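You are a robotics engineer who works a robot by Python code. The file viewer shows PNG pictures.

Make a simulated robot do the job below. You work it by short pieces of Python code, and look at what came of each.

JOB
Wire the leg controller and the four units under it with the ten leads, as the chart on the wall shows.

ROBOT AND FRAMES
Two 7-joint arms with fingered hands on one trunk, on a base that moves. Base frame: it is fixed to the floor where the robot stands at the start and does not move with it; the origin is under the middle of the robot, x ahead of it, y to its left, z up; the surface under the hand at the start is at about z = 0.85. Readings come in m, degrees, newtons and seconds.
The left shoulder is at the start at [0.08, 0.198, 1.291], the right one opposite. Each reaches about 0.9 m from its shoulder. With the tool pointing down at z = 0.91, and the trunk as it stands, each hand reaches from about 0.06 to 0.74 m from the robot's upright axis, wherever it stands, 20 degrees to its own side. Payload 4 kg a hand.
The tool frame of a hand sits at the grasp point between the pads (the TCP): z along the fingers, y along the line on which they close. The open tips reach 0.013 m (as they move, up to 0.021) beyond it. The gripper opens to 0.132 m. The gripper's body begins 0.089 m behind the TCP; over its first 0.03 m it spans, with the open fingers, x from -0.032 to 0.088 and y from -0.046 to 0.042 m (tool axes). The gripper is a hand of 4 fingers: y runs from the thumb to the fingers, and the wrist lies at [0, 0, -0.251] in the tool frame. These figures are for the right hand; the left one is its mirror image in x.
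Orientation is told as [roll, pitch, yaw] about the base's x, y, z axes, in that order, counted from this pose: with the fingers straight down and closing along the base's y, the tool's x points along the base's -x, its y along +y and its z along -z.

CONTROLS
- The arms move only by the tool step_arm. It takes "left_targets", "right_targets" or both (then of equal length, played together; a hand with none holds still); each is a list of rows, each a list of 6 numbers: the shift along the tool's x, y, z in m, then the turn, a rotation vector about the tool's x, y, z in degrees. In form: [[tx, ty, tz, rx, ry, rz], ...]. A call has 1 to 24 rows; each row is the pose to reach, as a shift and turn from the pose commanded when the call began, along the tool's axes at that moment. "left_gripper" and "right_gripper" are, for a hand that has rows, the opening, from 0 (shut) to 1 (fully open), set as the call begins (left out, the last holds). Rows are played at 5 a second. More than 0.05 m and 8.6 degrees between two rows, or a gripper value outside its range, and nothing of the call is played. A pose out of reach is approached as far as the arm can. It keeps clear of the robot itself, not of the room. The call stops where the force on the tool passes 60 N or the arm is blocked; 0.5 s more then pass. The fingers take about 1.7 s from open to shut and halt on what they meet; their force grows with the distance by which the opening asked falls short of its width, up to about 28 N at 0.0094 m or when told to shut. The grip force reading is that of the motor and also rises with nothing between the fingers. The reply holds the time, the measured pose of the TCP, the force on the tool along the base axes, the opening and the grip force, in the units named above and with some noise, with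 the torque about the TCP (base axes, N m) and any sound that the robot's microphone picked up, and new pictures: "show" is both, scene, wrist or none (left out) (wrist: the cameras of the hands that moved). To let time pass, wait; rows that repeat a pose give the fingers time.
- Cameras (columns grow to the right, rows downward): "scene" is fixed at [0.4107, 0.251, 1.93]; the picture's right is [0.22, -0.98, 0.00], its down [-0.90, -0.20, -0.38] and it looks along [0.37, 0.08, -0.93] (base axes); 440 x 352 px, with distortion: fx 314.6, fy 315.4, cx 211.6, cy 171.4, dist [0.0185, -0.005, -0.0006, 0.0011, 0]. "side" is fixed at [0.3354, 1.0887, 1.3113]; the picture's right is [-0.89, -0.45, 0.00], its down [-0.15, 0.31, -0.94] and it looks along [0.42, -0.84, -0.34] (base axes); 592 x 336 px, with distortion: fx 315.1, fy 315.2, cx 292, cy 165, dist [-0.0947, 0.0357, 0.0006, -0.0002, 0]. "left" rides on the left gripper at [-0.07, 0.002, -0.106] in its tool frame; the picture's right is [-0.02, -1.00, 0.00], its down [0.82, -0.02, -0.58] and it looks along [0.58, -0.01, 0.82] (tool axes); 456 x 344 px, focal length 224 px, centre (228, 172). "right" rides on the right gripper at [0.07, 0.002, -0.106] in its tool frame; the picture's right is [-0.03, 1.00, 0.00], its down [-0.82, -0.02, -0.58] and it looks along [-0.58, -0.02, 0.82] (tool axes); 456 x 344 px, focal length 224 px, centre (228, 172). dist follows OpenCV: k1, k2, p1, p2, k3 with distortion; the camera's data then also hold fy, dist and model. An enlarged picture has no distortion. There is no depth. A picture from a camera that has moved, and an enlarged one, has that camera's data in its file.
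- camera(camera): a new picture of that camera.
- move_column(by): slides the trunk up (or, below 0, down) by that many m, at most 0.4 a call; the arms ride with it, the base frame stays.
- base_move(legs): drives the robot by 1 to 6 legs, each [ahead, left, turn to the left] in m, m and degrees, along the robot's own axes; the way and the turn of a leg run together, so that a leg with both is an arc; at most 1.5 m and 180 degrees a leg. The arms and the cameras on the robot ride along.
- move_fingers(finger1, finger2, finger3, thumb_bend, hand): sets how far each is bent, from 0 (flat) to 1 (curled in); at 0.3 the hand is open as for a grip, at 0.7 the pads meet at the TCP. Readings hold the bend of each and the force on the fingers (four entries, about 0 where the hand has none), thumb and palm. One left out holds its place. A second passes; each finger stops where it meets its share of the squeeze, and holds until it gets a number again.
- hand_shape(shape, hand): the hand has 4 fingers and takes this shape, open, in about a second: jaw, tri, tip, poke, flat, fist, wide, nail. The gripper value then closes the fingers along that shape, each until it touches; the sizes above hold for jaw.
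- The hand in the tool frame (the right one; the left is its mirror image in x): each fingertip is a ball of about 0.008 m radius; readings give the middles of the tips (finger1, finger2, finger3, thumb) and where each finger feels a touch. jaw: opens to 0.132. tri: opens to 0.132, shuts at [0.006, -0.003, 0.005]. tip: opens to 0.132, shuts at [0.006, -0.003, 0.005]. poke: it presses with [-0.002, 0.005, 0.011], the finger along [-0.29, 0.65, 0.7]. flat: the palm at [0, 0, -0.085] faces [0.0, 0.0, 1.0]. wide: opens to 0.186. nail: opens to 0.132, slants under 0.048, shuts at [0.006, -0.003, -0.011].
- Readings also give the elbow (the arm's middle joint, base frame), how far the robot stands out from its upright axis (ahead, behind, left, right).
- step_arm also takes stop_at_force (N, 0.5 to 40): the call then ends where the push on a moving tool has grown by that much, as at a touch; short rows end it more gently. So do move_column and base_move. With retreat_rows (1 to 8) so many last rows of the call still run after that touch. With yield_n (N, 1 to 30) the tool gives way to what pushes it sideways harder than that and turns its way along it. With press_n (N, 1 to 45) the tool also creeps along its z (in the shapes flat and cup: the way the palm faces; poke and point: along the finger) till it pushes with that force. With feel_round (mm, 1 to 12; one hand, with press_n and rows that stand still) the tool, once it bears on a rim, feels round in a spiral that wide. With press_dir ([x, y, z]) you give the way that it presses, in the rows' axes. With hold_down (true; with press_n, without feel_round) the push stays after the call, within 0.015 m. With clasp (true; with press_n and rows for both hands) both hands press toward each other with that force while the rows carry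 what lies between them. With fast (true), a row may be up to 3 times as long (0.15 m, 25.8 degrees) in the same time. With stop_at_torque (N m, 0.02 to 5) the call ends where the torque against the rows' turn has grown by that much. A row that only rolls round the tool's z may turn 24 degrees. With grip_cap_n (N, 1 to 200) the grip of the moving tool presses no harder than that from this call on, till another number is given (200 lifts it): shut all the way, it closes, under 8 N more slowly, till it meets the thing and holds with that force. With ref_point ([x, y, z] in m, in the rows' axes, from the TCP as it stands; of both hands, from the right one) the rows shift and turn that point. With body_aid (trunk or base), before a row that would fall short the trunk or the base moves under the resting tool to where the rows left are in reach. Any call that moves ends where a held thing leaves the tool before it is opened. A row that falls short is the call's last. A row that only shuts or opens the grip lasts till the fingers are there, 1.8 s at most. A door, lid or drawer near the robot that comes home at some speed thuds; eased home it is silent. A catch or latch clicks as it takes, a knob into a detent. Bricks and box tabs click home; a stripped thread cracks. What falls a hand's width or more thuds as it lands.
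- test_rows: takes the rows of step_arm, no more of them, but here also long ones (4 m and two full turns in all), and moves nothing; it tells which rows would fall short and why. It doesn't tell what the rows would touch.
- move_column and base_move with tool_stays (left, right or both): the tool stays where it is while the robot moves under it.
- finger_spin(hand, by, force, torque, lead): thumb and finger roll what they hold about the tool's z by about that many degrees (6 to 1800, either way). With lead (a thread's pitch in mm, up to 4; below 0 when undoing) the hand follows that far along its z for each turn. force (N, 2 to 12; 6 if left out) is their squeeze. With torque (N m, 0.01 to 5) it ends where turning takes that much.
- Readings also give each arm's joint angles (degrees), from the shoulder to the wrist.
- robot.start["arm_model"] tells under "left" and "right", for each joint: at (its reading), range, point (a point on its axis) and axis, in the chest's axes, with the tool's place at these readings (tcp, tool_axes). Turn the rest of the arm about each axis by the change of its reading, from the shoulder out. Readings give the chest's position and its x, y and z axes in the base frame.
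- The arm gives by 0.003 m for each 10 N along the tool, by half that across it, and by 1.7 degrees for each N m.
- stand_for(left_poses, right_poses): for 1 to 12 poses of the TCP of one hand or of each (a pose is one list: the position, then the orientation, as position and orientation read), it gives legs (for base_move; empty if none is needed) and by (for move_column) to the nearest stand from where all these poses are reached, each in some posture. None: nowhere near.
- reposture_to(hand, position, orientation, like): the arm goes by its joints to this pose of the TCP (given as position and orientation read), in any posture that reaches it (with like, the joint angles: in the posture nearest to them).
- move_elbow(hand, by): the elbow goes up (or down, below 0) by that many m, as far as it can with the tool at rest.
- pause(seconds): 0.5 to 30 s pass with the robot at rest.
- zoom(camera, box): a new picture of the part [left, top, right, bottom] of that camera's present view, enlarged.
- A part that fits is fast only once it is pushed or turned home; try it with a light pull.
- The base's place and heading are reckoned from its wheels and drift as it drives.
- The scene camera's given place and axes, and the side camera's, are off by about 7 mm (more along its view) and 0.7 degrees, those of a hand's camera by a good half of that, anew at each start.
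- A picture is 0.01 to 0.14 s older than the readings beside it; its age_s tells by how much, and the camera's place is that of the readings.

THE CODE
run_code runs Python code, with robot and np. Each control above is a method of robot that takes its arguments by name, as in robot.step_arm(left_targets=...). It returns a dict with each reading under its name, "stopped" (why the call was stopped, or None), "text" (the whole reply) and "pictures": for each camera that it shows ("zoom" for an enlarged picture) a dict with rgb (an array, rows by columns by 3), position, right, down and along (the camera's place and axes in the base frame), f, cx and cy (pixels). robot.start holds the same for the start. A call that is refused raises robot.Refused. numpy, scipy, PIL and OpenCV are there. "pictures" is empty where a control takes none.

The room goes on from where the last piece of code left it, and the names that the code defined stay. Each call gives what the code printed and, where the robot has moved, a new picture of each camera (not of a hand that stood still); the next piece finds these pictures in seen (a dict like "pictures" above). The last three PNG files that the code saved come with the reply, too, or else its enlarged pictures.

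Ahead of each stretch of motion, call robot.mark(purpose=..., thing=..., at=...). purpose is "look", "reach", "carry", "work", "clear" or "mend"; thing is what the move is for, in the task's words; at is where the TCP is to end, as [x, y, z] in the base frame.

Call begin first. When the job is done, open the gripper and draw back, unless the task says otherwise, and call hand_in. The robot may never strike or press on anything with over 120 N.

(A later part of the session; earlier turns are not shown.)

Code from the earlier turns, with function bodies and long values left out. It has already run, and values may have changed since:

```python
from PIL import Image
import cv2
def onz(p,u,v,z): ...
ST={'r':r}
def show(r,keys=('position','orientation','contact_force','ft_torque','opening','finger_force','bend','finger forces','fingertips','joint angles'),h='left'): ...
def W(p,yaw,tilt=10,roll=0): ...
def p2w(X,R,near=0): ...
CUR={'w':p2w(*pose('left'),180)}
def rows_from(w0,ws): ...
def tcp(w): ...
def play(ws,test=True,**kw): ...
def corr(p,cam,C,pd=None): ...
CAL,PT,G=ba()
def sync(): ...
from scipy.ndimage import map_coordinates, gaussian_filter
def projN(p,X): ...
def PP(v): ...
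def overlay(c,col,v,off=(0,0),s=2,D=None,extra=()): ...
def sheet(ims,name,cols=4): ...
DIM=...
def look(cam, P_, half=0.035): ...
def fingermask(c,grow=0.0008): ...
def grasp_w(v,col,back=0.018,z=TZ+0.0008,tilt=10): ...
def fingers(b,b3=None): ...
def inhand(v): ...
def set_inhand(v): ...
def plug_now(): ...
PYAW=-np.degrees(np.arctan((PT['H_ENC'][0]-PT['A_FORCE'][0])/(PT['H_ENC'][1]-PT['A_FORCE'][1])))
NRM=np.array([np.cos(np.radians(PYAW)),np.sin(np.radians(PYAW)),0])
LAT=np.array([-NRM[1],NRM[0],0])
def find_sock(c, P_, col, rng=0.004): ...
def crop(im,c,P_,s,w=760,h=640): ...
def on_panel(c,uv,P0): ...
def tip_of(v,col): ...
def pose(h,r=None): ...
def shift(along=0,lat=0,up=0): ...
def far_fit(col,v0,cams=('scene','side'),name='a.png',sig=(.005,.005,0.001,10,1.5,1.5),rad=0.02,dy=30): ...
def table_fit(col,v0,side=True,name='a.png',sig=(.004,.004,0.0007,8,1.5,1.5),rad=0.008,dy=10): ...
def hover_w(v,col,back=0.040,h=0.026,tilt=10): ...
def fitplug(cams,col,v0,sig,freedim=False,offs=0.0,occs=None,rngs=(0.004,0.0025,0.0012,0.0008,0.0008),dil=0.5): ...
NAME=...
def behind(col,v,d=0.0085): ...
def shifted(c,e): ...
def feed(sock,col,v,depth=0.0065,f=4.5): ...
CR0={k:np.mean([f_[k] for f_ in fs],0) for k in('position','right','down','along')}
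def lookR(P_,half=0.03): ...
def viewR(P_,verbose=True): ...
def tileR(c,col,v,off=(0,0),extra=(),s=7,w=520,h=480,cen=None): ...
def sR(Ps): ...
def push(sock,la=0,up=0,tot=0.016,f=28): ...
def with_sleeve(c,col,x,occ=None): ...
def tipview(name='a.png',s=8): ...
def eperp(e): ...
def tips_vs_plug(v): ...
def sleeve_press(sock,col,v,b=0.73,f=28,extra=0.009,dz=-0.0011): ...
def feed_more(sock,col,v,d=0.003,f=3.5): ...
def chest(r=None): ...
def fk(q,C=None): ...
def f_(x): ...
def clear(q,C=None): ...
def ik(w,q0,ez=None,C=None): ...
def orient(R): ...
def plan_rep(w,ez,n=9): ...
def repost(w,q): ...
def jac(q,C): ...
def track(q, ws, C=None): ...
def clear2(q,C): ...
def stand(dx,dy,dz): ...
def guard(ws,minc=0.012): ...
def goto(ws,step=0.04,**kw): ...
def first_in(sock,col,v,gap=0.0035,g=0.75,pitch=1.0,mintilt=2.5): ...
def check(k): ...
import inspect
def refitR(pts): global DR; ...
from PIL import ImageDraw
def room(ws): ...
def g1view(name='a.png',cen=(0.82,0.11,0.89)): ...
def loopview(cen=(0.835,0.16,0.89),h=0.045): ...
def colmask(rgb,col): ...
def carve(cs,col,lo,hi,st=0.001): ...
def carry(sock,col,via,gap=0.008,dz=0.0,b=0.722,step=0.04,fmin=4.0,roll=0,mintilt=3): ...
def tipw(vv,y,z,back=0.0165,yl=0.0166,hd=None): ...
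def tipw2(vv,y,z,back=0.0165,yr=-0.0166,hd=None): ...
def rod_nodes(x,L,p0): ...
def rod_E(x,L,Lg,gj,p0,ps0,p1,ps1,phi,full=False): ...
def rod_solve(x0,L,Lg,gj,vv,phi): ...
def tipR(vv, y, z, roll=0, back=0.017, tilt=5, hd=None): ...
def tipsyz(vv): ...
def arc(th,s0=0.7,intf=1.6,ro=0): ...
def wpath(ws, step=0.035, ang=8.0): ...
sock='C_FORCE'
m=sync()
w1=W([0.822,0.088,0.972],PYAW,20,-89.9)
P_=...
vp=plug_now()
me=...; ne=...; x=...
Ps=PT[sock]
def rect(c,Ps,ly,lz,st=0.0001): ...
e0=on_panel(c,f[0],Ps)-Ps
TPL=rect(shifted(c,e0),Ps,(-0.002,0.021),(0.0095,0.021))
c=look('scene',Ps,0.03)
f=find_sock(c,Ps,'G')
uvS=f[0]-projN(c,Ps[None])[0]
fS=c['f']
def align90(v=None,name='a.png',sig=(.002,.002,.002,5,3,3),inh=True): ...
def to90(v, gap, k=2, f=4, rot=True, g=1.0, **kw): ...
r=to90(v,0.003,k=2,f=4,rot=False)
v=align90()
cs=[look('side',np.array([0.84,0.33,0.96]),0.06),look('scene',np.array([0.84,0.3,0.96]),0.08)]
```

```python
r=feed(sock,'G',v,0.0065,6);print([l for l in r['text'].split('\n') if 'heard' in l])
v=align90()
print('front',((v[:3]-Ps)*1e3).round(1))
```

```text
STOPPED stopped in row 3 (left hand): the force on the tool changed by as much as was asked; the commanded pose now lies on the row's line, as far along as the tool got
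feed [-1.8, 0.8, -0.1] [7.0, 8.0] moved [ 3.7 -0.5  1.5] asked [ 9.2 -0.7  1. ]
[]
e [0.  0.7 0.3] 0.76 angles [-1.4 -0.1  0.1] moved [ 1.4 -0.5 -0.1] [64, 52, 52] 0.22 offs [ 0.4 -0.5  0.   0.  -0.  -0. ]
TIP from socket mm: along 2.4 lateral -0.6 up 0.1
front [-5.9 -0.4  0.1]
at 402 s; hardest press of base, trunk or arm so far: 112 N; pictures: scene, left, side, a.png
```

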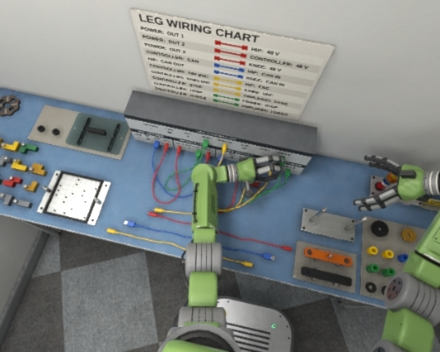

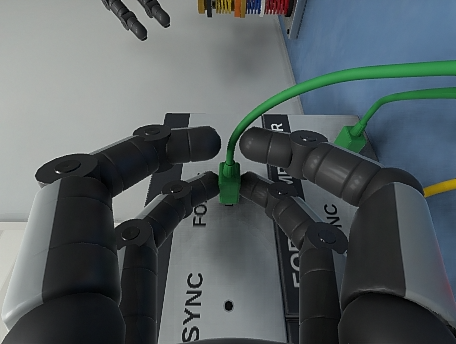

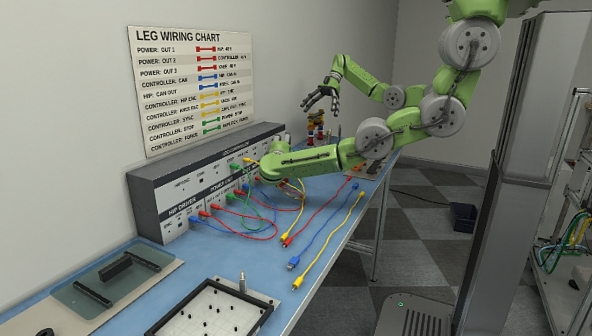

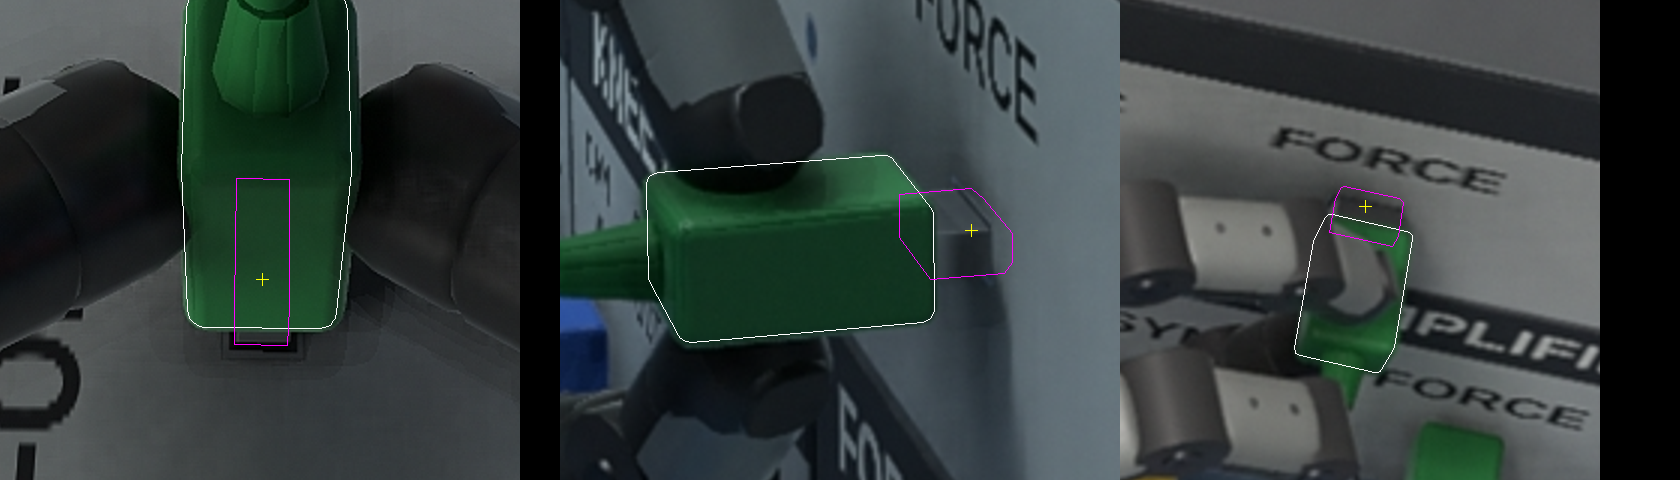

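```python
r=fingers(0.79);print(r['left_finger forces'],r['left_fingertips'][1:3],r['left_contact_force'],r.get('left_touch'))
m=sync();robot.mark(purpose='work',thing='press plug home in '+NAME[sock],at=tcp(m+shift(0.006)))
r=play([m+shift(d,0.0003,0) for d in(0.003,0.006,0.009,0.012)],test=False,stop_at_force=13);print(r['left_contact_force'],r['left_finger forces'],r['left_fingertips'][1:3],r.get('left_touch'),((CUR['m']-m)[:3]*1e3).round(1),[l for l in r['text'].split('\n') if 'heard' in l])
v0=v.copy();v0[:3]+=NRM*0.003
v=align90(v0,sig=(.003,.001,.001,4,3,3));print('front',((v[:3]-Ps)*1e3).round(1))
```

```text
[0.1, 8.7, 9.5, 0.0, 0.0, 0.0] [[0.0175, 0.0112, 0.0031], [0.0173, -0.0132, 0.0042]] [-1.8, 0.4, -0.8] [None, [0.0177, 0.0061, 0.0042], [0.0189, -0.0071, 0.0055], None]
[-2.4, 0.0, -1.0] [0.0, 7.6, 8.4, 0.1, 0.2, 0.0] [[0.0176, 0.009, 0.0034], [0.0185, -0.0102, 0.0025]] [None, [0.0201, 0.0065, 0.0028], [0.0182, -0.0069, 0.0031], None] [13.4 -3.7 -1.5] []
e [-0.  -0.9 -0.6] 0.47 angles [-3.5  2.4 -0.9] moved [ 0.9 -0.3 -0.3] [52, 0, 27] 0.27 offs [ 0.  -0.1 -0.  -0.  -0.  -0. ]
TIP from socket mm: along 6.3 lateral -1.2 up 0.1
front [-2.  -0.8 -0.2]
at 405 s; hardest press of base, trunk or arm so far: 112 N; pictures: scene, left, side, a.png
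```

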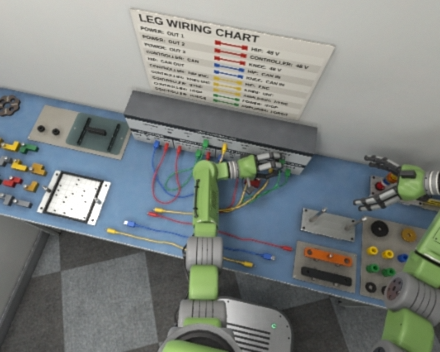

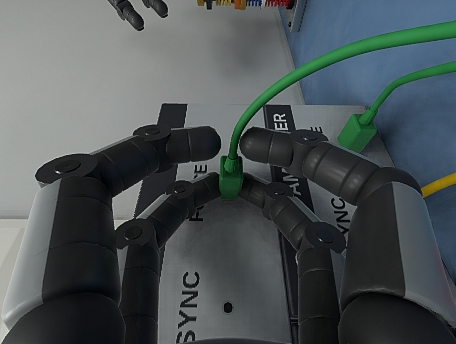

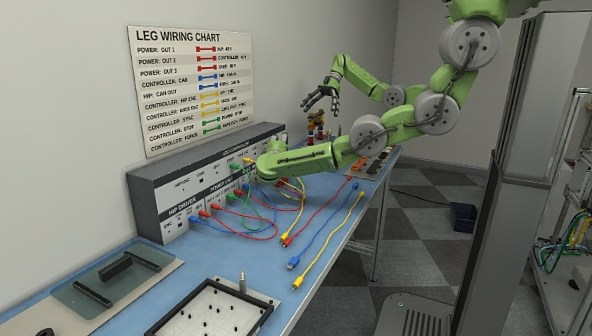

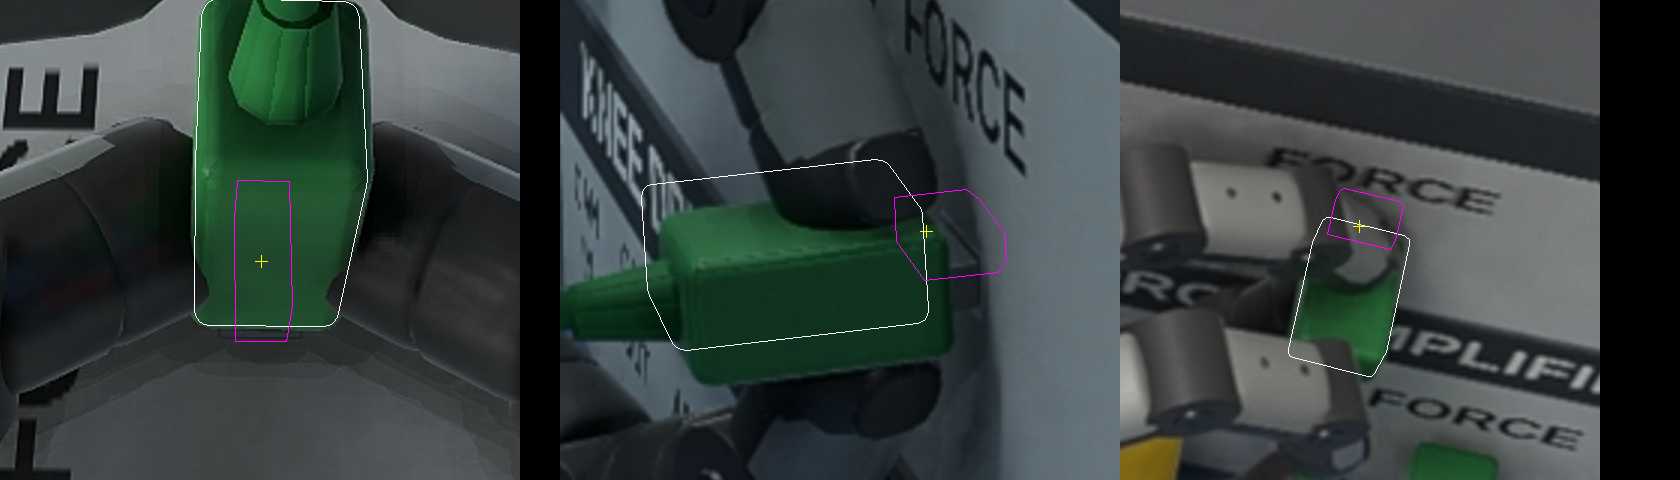

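```python
print(ST['r']['text'])
c=viewR(Ps);print({k:(c['rep'][k]-CR0[k]).round(4) for k in CR0})
sheet([Image.fromarray(c['rgb']).resize((912,688),Image.BICUBIC),Image.fromarray(look('scene',Ps-NRM*0.015,0.02)['rgb']).resize((880,704),Image.BICUBIC)],'a.png')
```

```text
clock: 404.5
left_position: [0.8742, 0.091, 0.9704]
left_orientation: [90.0, 0.7, -160.1]
left_contact_force: [-2.4, 0.0, -1.0]
left_ft_torque: [-0.05, 0.01, 0.02]
left_opening: 0.0092
left_finger_force: 7.9
left_shape: fingers
left_bend: [0.73, 0.7, 0.69, 0.57]
left_finger forces: [0.0, 7.6, 8.4, 0.1, 0.2, 0.0]
left_fingertips: [[-0.0182, 0.0126, -0.0106], [0.0176, 0.009, 0.0034], [0.0185, -0.0102, 0.0025], [-0.0181, -0.012, -0.0109]]
left_touch: [-, [0.0201, 0.0065, 0.0028], [0.0182, -0.0069, 0.0031], -]
left_joint angles: [10.8, 17.5, 35.7, 19.6, 122.6, -98.1, -78.4]
left_elbow: [0.5081, 0.2745, 1.0952]
right_position: [0.8197, -0.1399, 1.0732]
right_orientation: [0.4, -44.7, 79.7]
right_contact_force: [0.1, 0.0, -0.7]
right_ft_torque: [0.02, 0.0, -0.01]
right_opening: 0.1319
right_finger_force: 0.0
right_shape: jaw
right_bend: [0.3, 0.3, 0.3, 0.3]
right_finger forces: [0.0, 0.1, 0.1, 0.0, 0.0, 0.0]
right_fingertips: [[0.0175, 0.0742, 0.0049], [-0.0178, 0.0743, 0.005], [-0.0172, -0.0743, 0.0049], [0.0188, -0.0741, 0.0044]]
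right_joint angles: [18.1, 15.5, 51.2, 52.6, 164.7, 154.9, -49.0]
right_elbow: [0.515, -0.2264, 1.134]
left joints allow a turn about the tool's z of: [100.0, -250.0]
trunk travel left (down, up): [-0.739, 0.101]
robot x, y, heading: [0.2295, 0.0352, 0.5]
stands out: [0.675, 0.275, 0.348, 0.414]
chest position: [0.2329, 0.0352, 1.3299]
chest axes: [[1.0, 0.0064, -0.0026], [-0.0064, 1.0, 0.0002], [0.0026, -0.0002, 1.0]]
hardest press of base, trunk or arm so far: 112 N
stops so far: 1
right view: shift px [12.5 11.2] n 391 corr 0.98
{'position': array([ 0.    , -0.0019,  0.0007]), 'right': array([0.0007, 0.0031, 0.0021]), 'down': array([ 0.0026,  0.0004, -0.0002]), 'along': array([ 0.0028, -0.0006, -0.0009])}
at 405 s; hardest press of base, trunk or arm so far: 112 N; pictures: a.png
```

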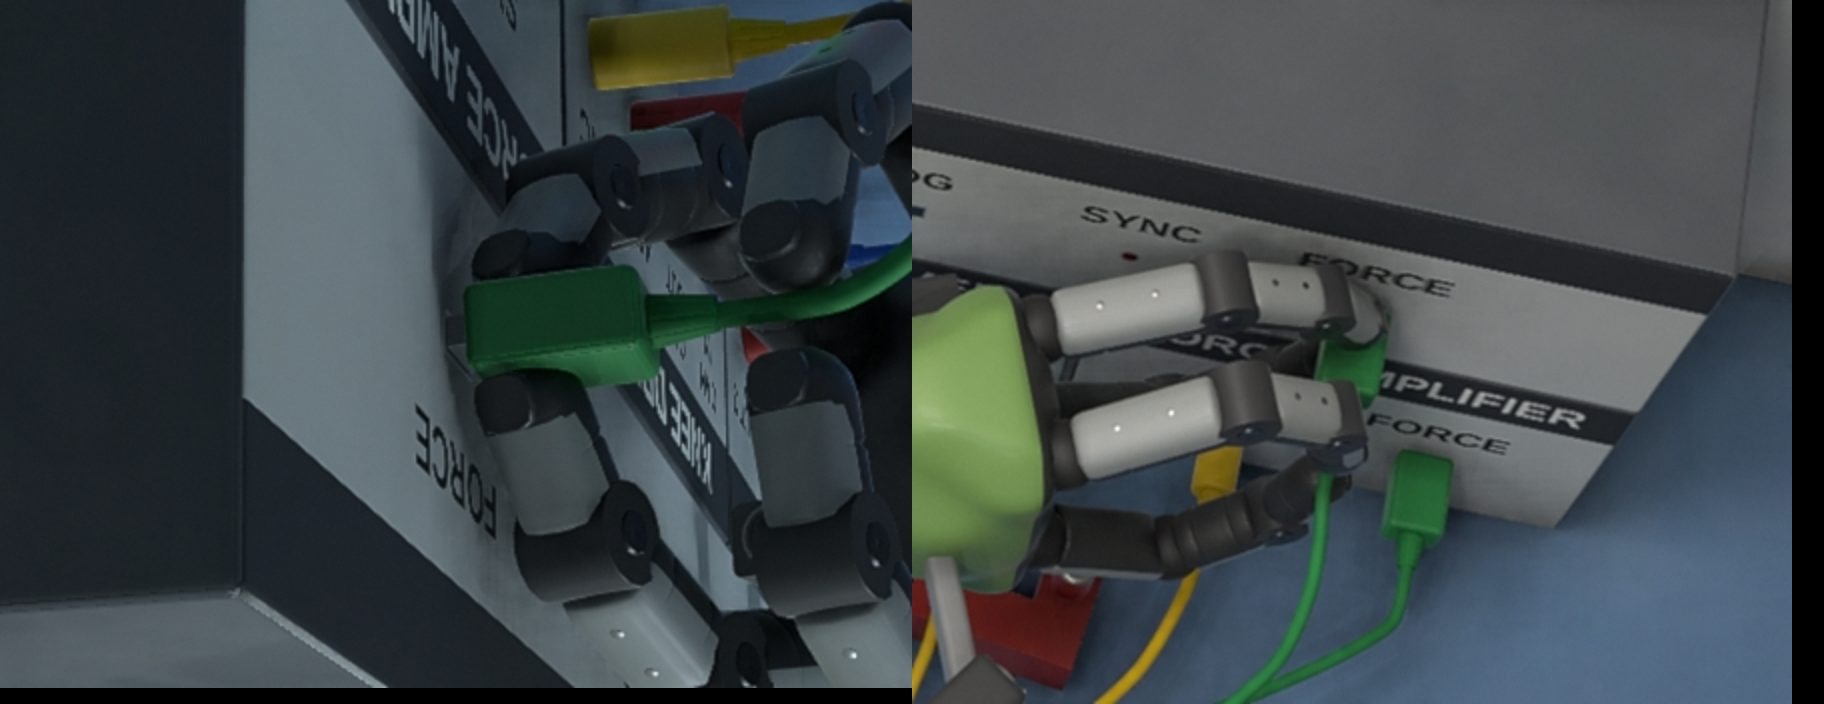

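```python
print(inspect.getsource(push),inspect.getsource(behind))
def fit90(v0,name='a.png',sig=(.003,.001,.001,4,5,2)):
    c1=viewR(PT['A_SYNC']+[0,0.0,0.0],False);k1={k:c1[k] for k in('position','right','down','along')};c1=lookR(Ps);c1.update(k1)
    c2=look('scene',Ps-NRM*0.015,0.03);c2['cx']+=uvS[0]*c2['f']/fS;c2['cy']+=uvS[1]*c2['f']/fS
    c0=look('left',Ps+[-0.015,0,0.0],0.028);cs=[c0,c1,c2];occ=[fingermask(c0),fingermask(c1,0.002),fingermask(c2,0.002)]
    x,ne,me=fitplug(cs,'G',v0,np.array(sig),False,[6.0,0.3,0.15],occs=occ,rngs=(0.003,0.002,0.0012,0.001,0.001))
    k=c0['f']/((x[:3]-c0['position'])@c0['along']);e=(c0['right']*x[9]+c0['down']*x[10])/k;CUR['e']=e
    print('front',((x[:3]-Ps)*1e3).round(1),x[3:6].round(1),ne,round(me,2),'offs',x[9:].round(1),'e',(e*1e3).round(1))
    sheet([crop(overlay(cs[0],'G',x[:6],x[9:11],s=2),cs[0],x[:3]-NRM*0.012,2,520,480),tileR(c1,'G',x[:6],x[11:13],[(Ps,'yellow')],s=sR(Ps),w=560,cen=x[:3]-NRM*0.012),crop(overlay(c2,'G',x[:6],x[13:15],s=3,extra=[(Ps,'yellow')]),c2,x[:3],3,480,480)],name,3)
    return x[:6]
robot.mark(purpose='work',thing='press plug home in '+NAME[sock],at=tcp(W(Ps-NRM*0.033,PYAW,14,-89.9)))
r=fingers(0.645);print(r['left_contact_force'],r['left_fingertips'][1:3])
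v=fit90(np.r_[Ps-NRM*0.004,PYAW,1,0])
```

```text
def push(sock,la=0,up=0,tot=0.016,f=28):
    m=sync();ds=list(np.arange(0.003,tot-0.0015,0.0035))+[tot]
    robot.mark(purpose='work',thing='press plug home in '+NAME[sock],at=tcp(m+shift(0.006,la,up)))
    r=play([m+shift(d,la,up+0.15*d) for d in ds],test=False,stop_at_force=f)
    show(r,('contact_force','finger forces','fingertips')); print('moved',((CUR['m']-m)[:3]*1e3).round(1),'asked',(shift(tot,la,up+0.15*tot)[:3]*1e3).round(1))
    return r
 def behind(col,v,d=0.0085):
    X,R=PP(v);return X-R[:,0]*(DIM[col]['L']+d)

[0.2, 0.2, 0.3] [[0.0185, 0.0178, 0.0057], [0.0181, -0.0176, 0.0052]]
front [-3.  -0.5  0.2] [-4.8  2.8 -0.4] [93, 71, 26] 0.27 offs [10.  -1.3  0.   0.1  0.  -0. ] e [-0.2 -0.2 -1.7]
at 406 s; hardest press of base, trunk or arm so far: 112 N; pictures: scene, side, a.png
```

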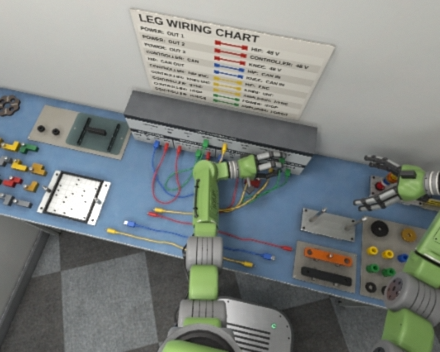

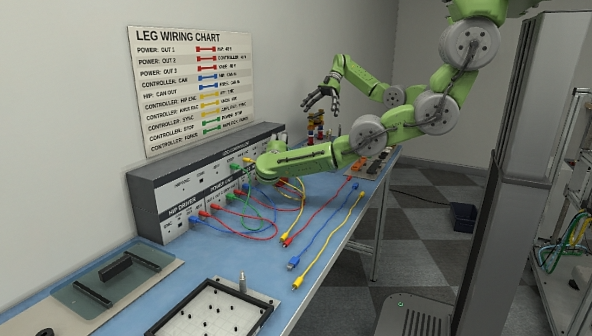

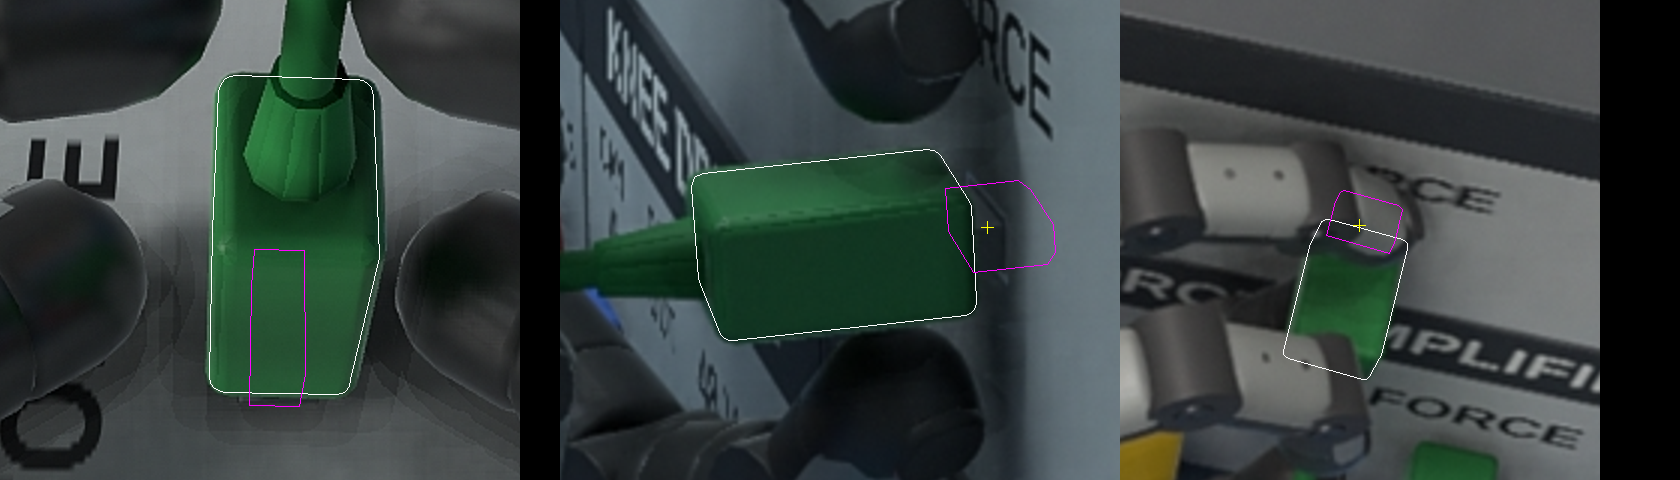

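```python
e=eperp(CUR['e']);bp=behind('G',v,0.0073);m=sync()
wt=W(bp+e-LAT*0.0012,PYAW,14,-89.9);P_=wpath([m,wt],step=0.012)
r=play(P_,test=False);er=(CUR['m']-wt)[:3];print('err',(er*1e3).round(1),r['left_contact_force'],r['left_finger forces'])
v=fit90(v,name='b.png');X,R=pose('left');bp=behind('G',v,0.0073);d=X+R@np.array([0.018,0,0.0035])-eperp(CUR['e'])-bp;print('tips from sleeve point',(d*1e3).round(1))
```

```text
err [0.5 1.5 0. ] [0.8, -0.7, 0.2] [0.0, 0.1, 0.0, 0.1, 0.0, 0.0]
front [-2.8 -0.2 -0.1] [-4.5  2.7 -0.8] [102, 99, 55] 0.25 offs [ 6.1 -2.   0.   0.  -0.  -0. ] e [-0.3 -0.3 -1. ]
tips from sleeve point [-0.4  1.7  0. ]
at 407 s; hardest press of base, trunk or arm so far: 112 N; pictures: scene, left, side, b.png
```

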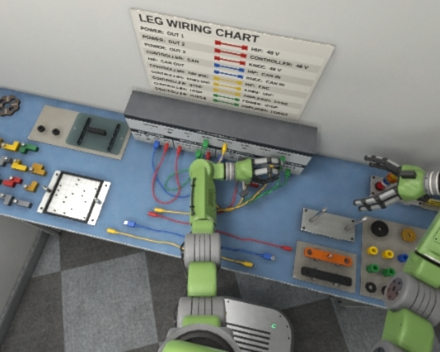

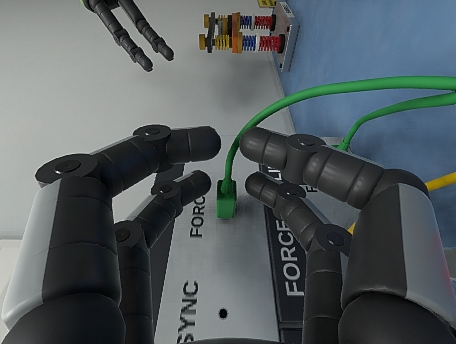

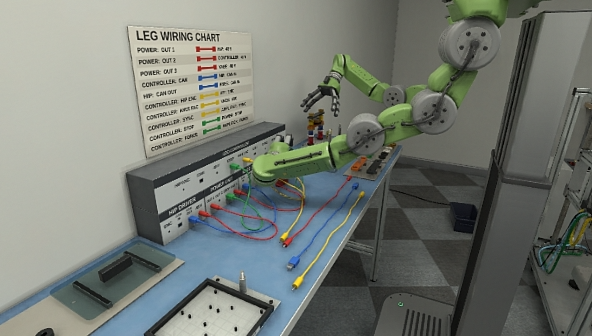

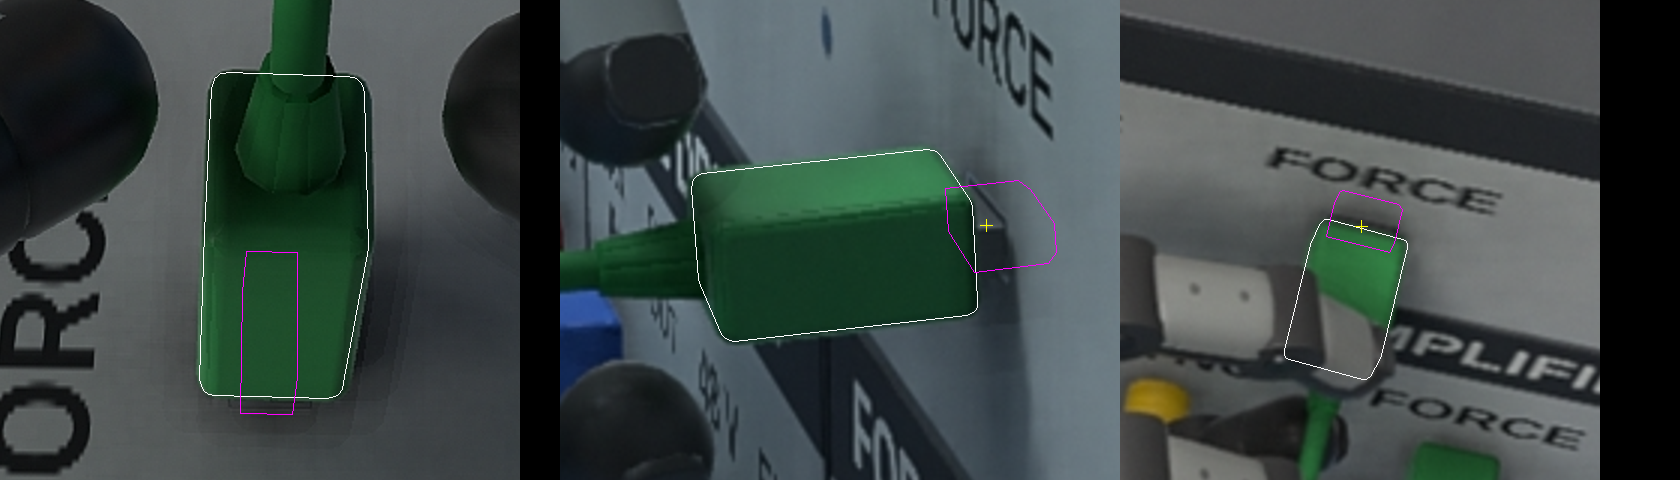

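```python
m=sync();r=play([m+shift(0,-0.0022,0)],test=False);print(((CUR['m']-m)[:3]*1e3).round(1))
r=fingers(0.73);ft=r['left_fingertips'];print('sleeve',r['left_finger forces'],r['left_contact_force'],ft[1:3],r.get('left_touch'))
if min(r['left_finger forces'][1:3])>3 and 0.0138<ft[1][1]-ft[2][1]<0.021:
    m=sync();tot=0.014;la=-0.002;up=0.0014
    r=play([m+shift(d,la+0.12*d,up) for d in(0.003,0.0065,0.010,tot)],test=False,stop_at_force=26);show(r,('contact_force','finger forces','fingertips'));print('moved',((CUR['m']-m)[:3]*1e3).round(1))
v=fit90(np.r_[Ps-NRM*0.001,PYAW,1,0])
```

```text
[ 0.1 -2.8 -0.3]
sleeve [0.1, 6.3, 5.5, 0.0, 0.0, 0.1] [-1.3, 0.7, 0.3] [[0.0178, 0.0094, 0.0039], [0.0185, -0.0091, 0.0036]] [None, [0.0199, 0.0029, 0.0043], [0.0194, -0.0035, 0.0033], None]
t 410.1 stopped: None
   contact_force [-22.8, -0.5, 2.3]
   finger forces [0.0, 17.0, 11.1, 0.0, 0.1, 0.0]
   fingertips [[-0.0182, 0.0126, -0.0106], [0.0178, 0.0094, 0.0039], [0.0183, -0.0081, 0.0041], [-0.0181, -0.012, -0.0109]]
  >> heard: snap
  >> hardest press of base, trunk or arm so far: 112 N
  >> stops so far: 1
moved [ 6.1 -2.1  0.1]
front [ 0.1 -0.1 -0.1] [-0.9  1.1  0.5] [60, 73, 55] 0.17 offs [ 8.5 -5.3  0.   0.   0.  -0. ] e [-0.6 -0.7 -1.5]
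at 410 s; hardest press of base, trunk or arm so far: 112 N; pictures: scene, left, side, a.png
```

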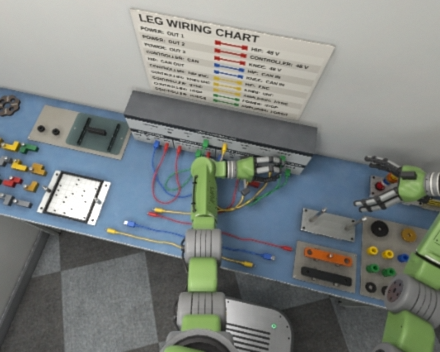

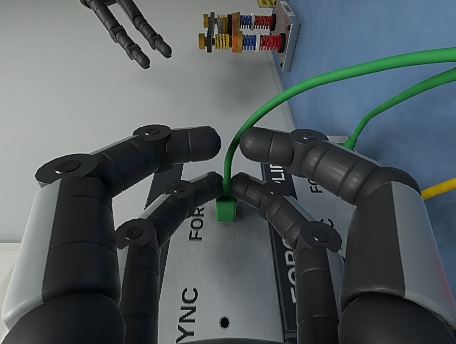

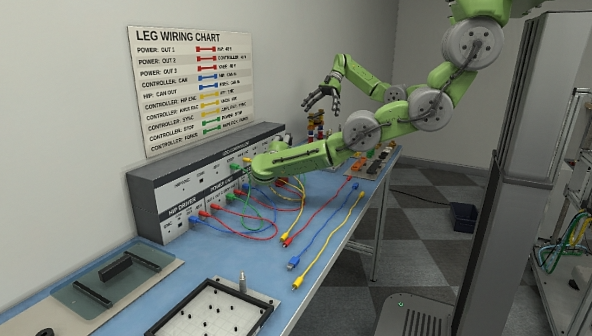

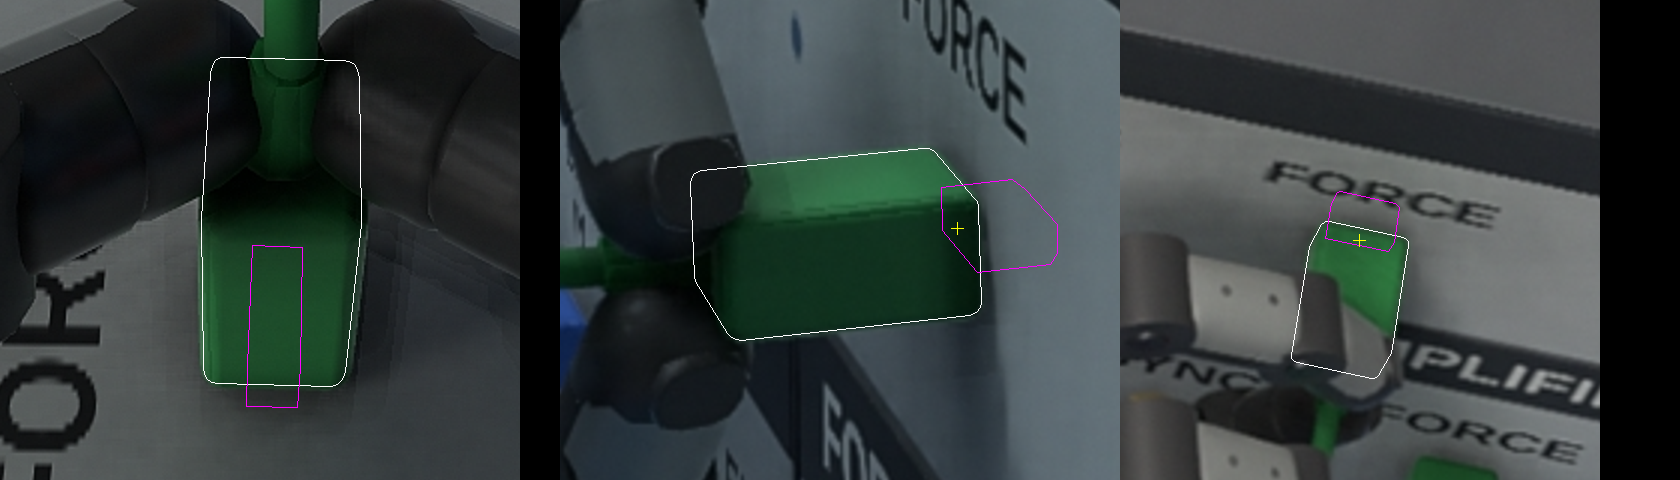

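```python
m=CUR['w'].copy();robot.mark(purpose='work',thing='light pull on plug in '+NAME[sock],at=tcp(sync()+shift(-0.003)));CUR['w']=m.copy()
r=play([m+shift(-0.0115*k,-0.001*k,0) for k in(0.5,1)],test=False);print('pull',r['left_contact_force'],r['left_finger forces'][1:3],[l for l in r['text'].split('\n') if 'heard' in l])
v=fit90(np.r_[Ps-NRM*0.0005,PYAW,1,0],name='b.png')
f=corr(robot.start['pictures']['scene'],'scene',CAL);pY=onz(f,100+272/5,130+399/5,0.857);pR=onz(f,100+243/5,130+416/5,0.857);print(pY,pR)
vY=far_fit('Y',np.r_[pY,100,0,0],rad=0.006,dy=12);vR=far_fit('R',np.r_[pR,90,0,0],rad=0.006,dy=12,name='c.png')
```

```text
pull [3.6, -0.3, -1.0] [6.3, 6.6] []
front [-0.1 -0.   0.2] [-0.6  0.   0.3] [65, 79, 60] 0.18 offs [ 9.9 -2.2  0.   0.   0.  -0. ] e [-0.3 -0.3 -1.7]
[0.659  0.4867 0.857 ] [0.643 0.503 0.857]
plug [ 0.6598  0.4852  0.857  93.5138 -1.0487 -0.0373] edges [99, 95] res 0.08 q 0.45
plug [ 0.6425  0.5017  0.857  87.8077 -0.8533  0.0323] edges [99, 88] res 0.12 q 0.45
at 411 s; hardest press of base, trunk or arm so far: 112 N; pictures: scene, side, b.png, a.png, c.png
```

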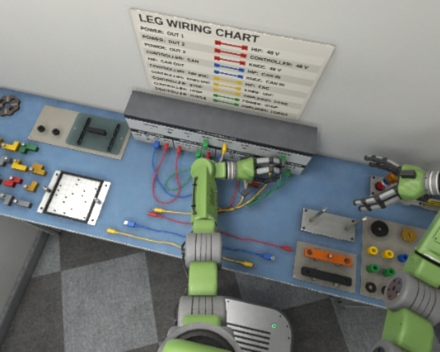

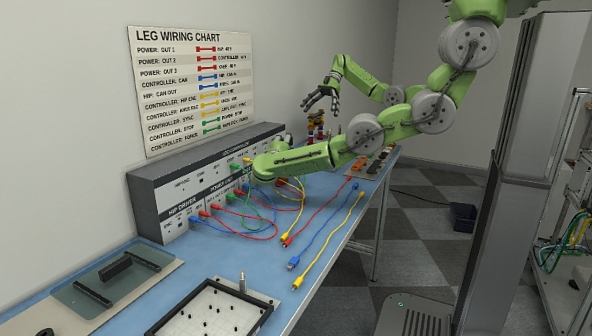

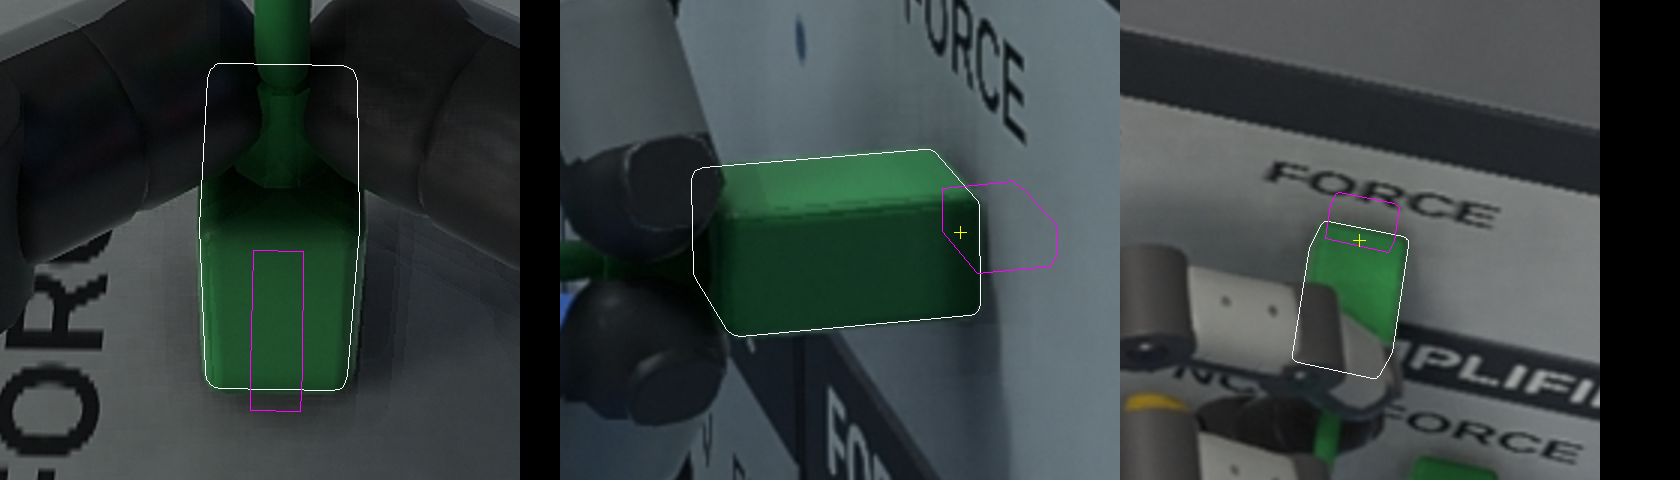

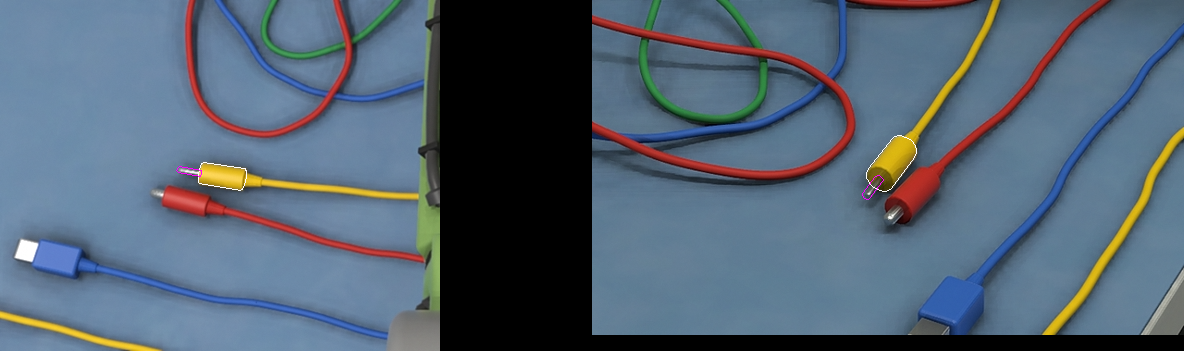

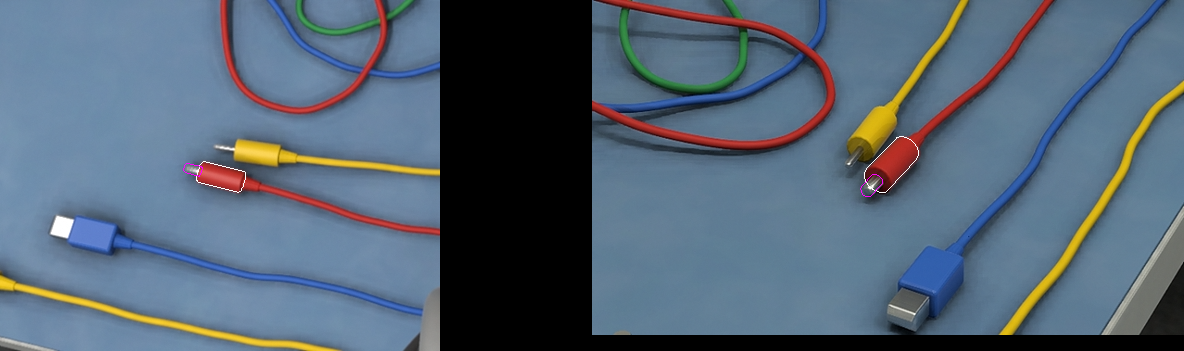

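```python
def topmap(cen,half,z=0.854,st=0.0002,cam='scene',name=None,grid=0.01):
    c=look(cam,np.r_[cen,z],half*1.1);A,B=np.meshgrid(np.arange(cen[1]+half,cen[1]-half,-st),np.arange(cen[0]+half,cen[0]-half,-st));uv=projN(c,np.c_[B.ravel(),A.ravel(),np.full(A.size,z)])
    I=np.stack([map_coordinates(c['rgb'][...,k].astype(float),[uv[:,1],uv[:,0]],order=1,mode='constant').reshape(A.shape) for k in range(3)],-1).astype(np.uint8);im=Image.fromarray(I);d=ImageDraw.Draw(im)
    px=lambda x,y:((cen[1]+half-y)/st,(cen[0]+half-x)/st)
    for gx in np.arange(np.ceil((cen[0]-half)/grid)*grid,cen[0]+half,grid):
        d.text((2,px(gx,0)[1]-5),'%.2f'%gx,fill='white')
        for gy in np.arange(np.ceil((cen[1]-half)/grid)*grid,cen[1]+half,grid):
            a,b=px(gx,gy);d.ellipse([a-1,b-1,a+1,b+1],fill='white')
            if gx<cen[0]-half+grid: d.text((a-10,im.height-12),'%.2f'%gy,fill='white')
    if name: im.save(name)
    return im,px
im,px=topmap((0.66,0.45),0.07,name='a.png',st=0.00017)
```

```text
at 411 s; hardest press of base, trunk or arm so far: 112 N; pictures: a.png
```

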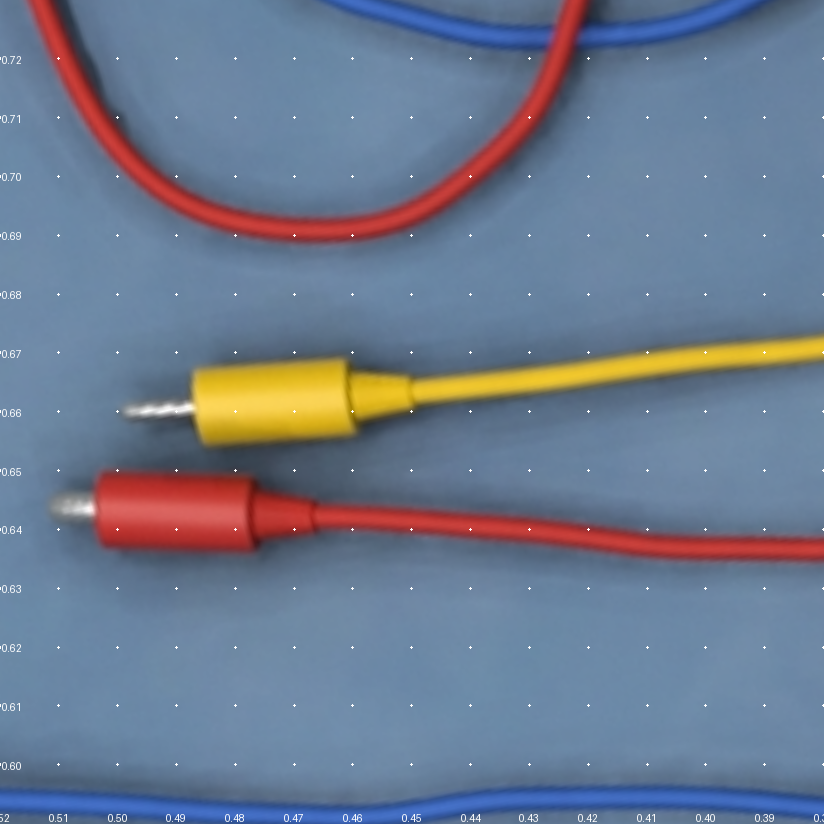

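```python
col='Y';v0=vY.copy();v0[4:]=0;m=sync();w1=m+[-0.012,0.03,0.006,0,0,0]
robot.mark(purpose='clear',thing='green lead plug in '+NAME[sock],at=tcp(w1))
fingers(0.662);m=sync();wh=hover_w(v0,col,back=0.026,h=0.026,tilt=6);wh[0]+=0.002
P_=wpath([m,w1,W([0.80,0.19,1.02],10,10,-35),W([0.71,0.38,0.97],65,6,0),W([0.667,0.452,0.915],90,6,0),wh],step=0.04,ang=8.2);room(P_);guard(P_);print(len(P_))
o=track(ST['r']['left_joint angles'],P_+[grasp_w(v0,col,tilt=6)]);print([round(a[2]*1e3) for a in o])
t=robot.test_rows(left_targets=rows_from(m,P_[1::2]+[wh]))['text'];print(t)
if t.startswith('every'):
    r=play(P_[:3],test=False);print(r['left_contact_force'])
    robot.mark(purpose='reach',thing='free plug of the yellow lead',at=tcp(grasp_w(v0,col,tilt=6)))
    if not r['stopped']:
        r=play(P_[3:],test=False);print(r['left_contact_force'],r['left_fingertips'][1:3],r['left_joint angles'],CUR['m'],clear2(np.array(r['left_joint angles']),chest()))
        v=table_fit(col,v0,rad=0.004,dy=5)
```

```text
room mm {'rod': 180, 'panel': 41, 'right': 233}
column room min 28 mm at row 12/18, end q [  27.  -23.   82.   41.   36. -121.   17.] max err 0.0
18
[146, 122, 104, 89, 76, 64, 53, 44, 37, 32, 29, 28, 29, 30, 34, 37, 37, 42, 47]
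every row is in reach
left fingertips at the last pose, as now bent (base frame): [[0.678, 0.423, 0.897], [0.68, 0.461, 0.885], [0.648, 0.459, 0.885], [0.654, 0.422, 0.897]]
[-0.5, 1.7, 0.7]
[-0.3, -0.1, -1.1] [[0.0172, 0.0146, 0.0051], [0.0179, -0.0147, 0.0049]] [26.5, -24.7, 83.3, 41.8, 35.9, -121.1, 17.2] [  0.6633   0.4569   0.8853 453.4717   6.1036   0.079 ] 0.038443609699986496
plug [ 0.659   0.4841  0.8572 94.4962  0.8965 -0.1886] edges [90, 94] res 0.18 offs [-1.3  0.6]
at 417 s; hardest press of base, trunk or arm so far: 112 N; pictures: scene, left, side, a.png
```

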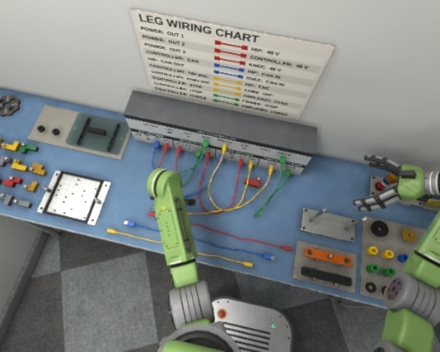

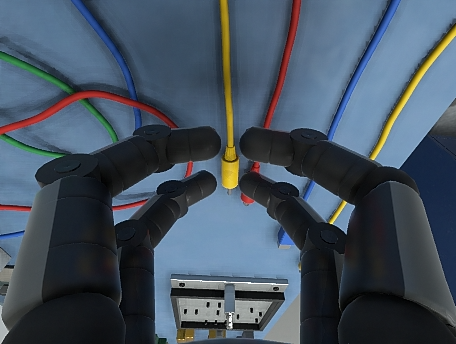

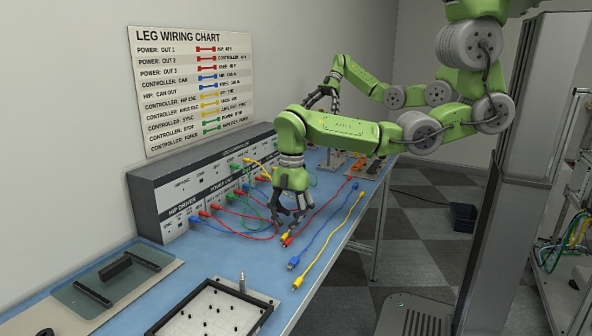

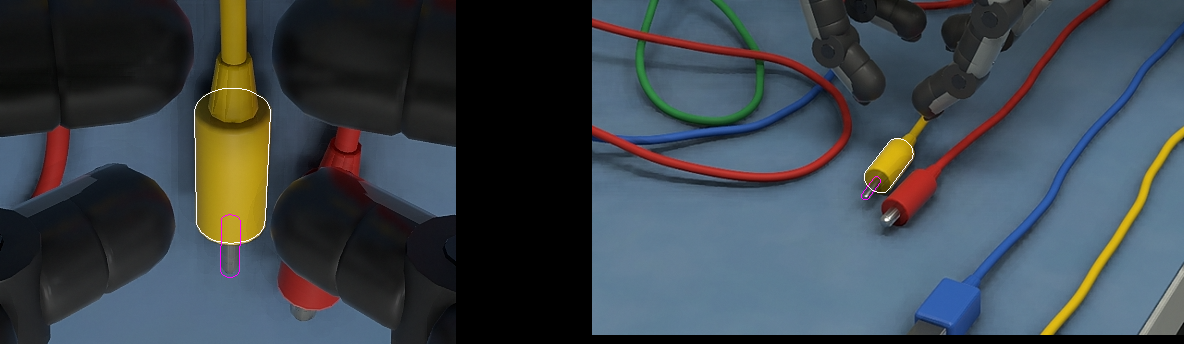

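```python
CUR['w'][3]=(CUR['w'][3]+180)%360-180;m=sync();vS=v.copy()
def tl(y,z): 
    w=tipw(vS,y,z,back=0.0185,yl=0.0147,hd=vS[3]-1);w[4]=6;return w
P_=[tl(13,24),tl(12,15.8),tl(8,15.4),tl(4.5,15.2),tl(6.5,11.5),tl(7.3,9.3),tl(7.3,7.5)];guard(P_)
r=play(P_,test=False,stop_at_force=3);print(r['left_contact_force'],r['left_finger forces'],r.get('left_touch'),r['left_fingertips'][1:3],CUR['m'])
a=np.radians(vS[3]);n=np.array([-np.sin(a),np.cos(a),0]);v0=vS.copy();v0[:3]-=n*0.007
v=table_fit(col,v0,rad=0.003,dy=8,sig=(.003,.003,0.0007,6,3,1.5));print(inhand(v));tipsyz(v)
```

```text
column room min 44 mm at row 1/7, end q [  27.  -20.   77.   40.   33. -116.   14.] max err 0.0
STOPPED stopped in row 6 (left hand): the force on the tool changed by as much as was asked; the commanded pose now lies on the row's line, as far along as the tool got
[-1.4, 0.3, 1.9] [0.0, 0.0, 2.1, 0.1, 0.0, 0.1] [None, None, [0.0177, -0.0123, 0.0121], None] [[0.0172, 0.0146, 0.0051], [0.0179, -0.0147, 0.0049]] [ 0.6714  0.4685  0.8683 93.2848  6.1971  0.1548]
plug [ 0.662   0.4852  0.8574 94.612   1.9428 -0.1537] edges [60, 71] res 0.12 offs [0.4 0.7]
(array([ 0.0172,  0.0085, -0.0109]), np.float64(1.3271404383070262))
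right tip back 18.5 y -22.6 z 17.3
left tip back 17.2 y 6.6 z 17.7
at 419 s; hardest press of base, trunk or arm so far: 112 N; pictures: scene, left, side, a.png
```

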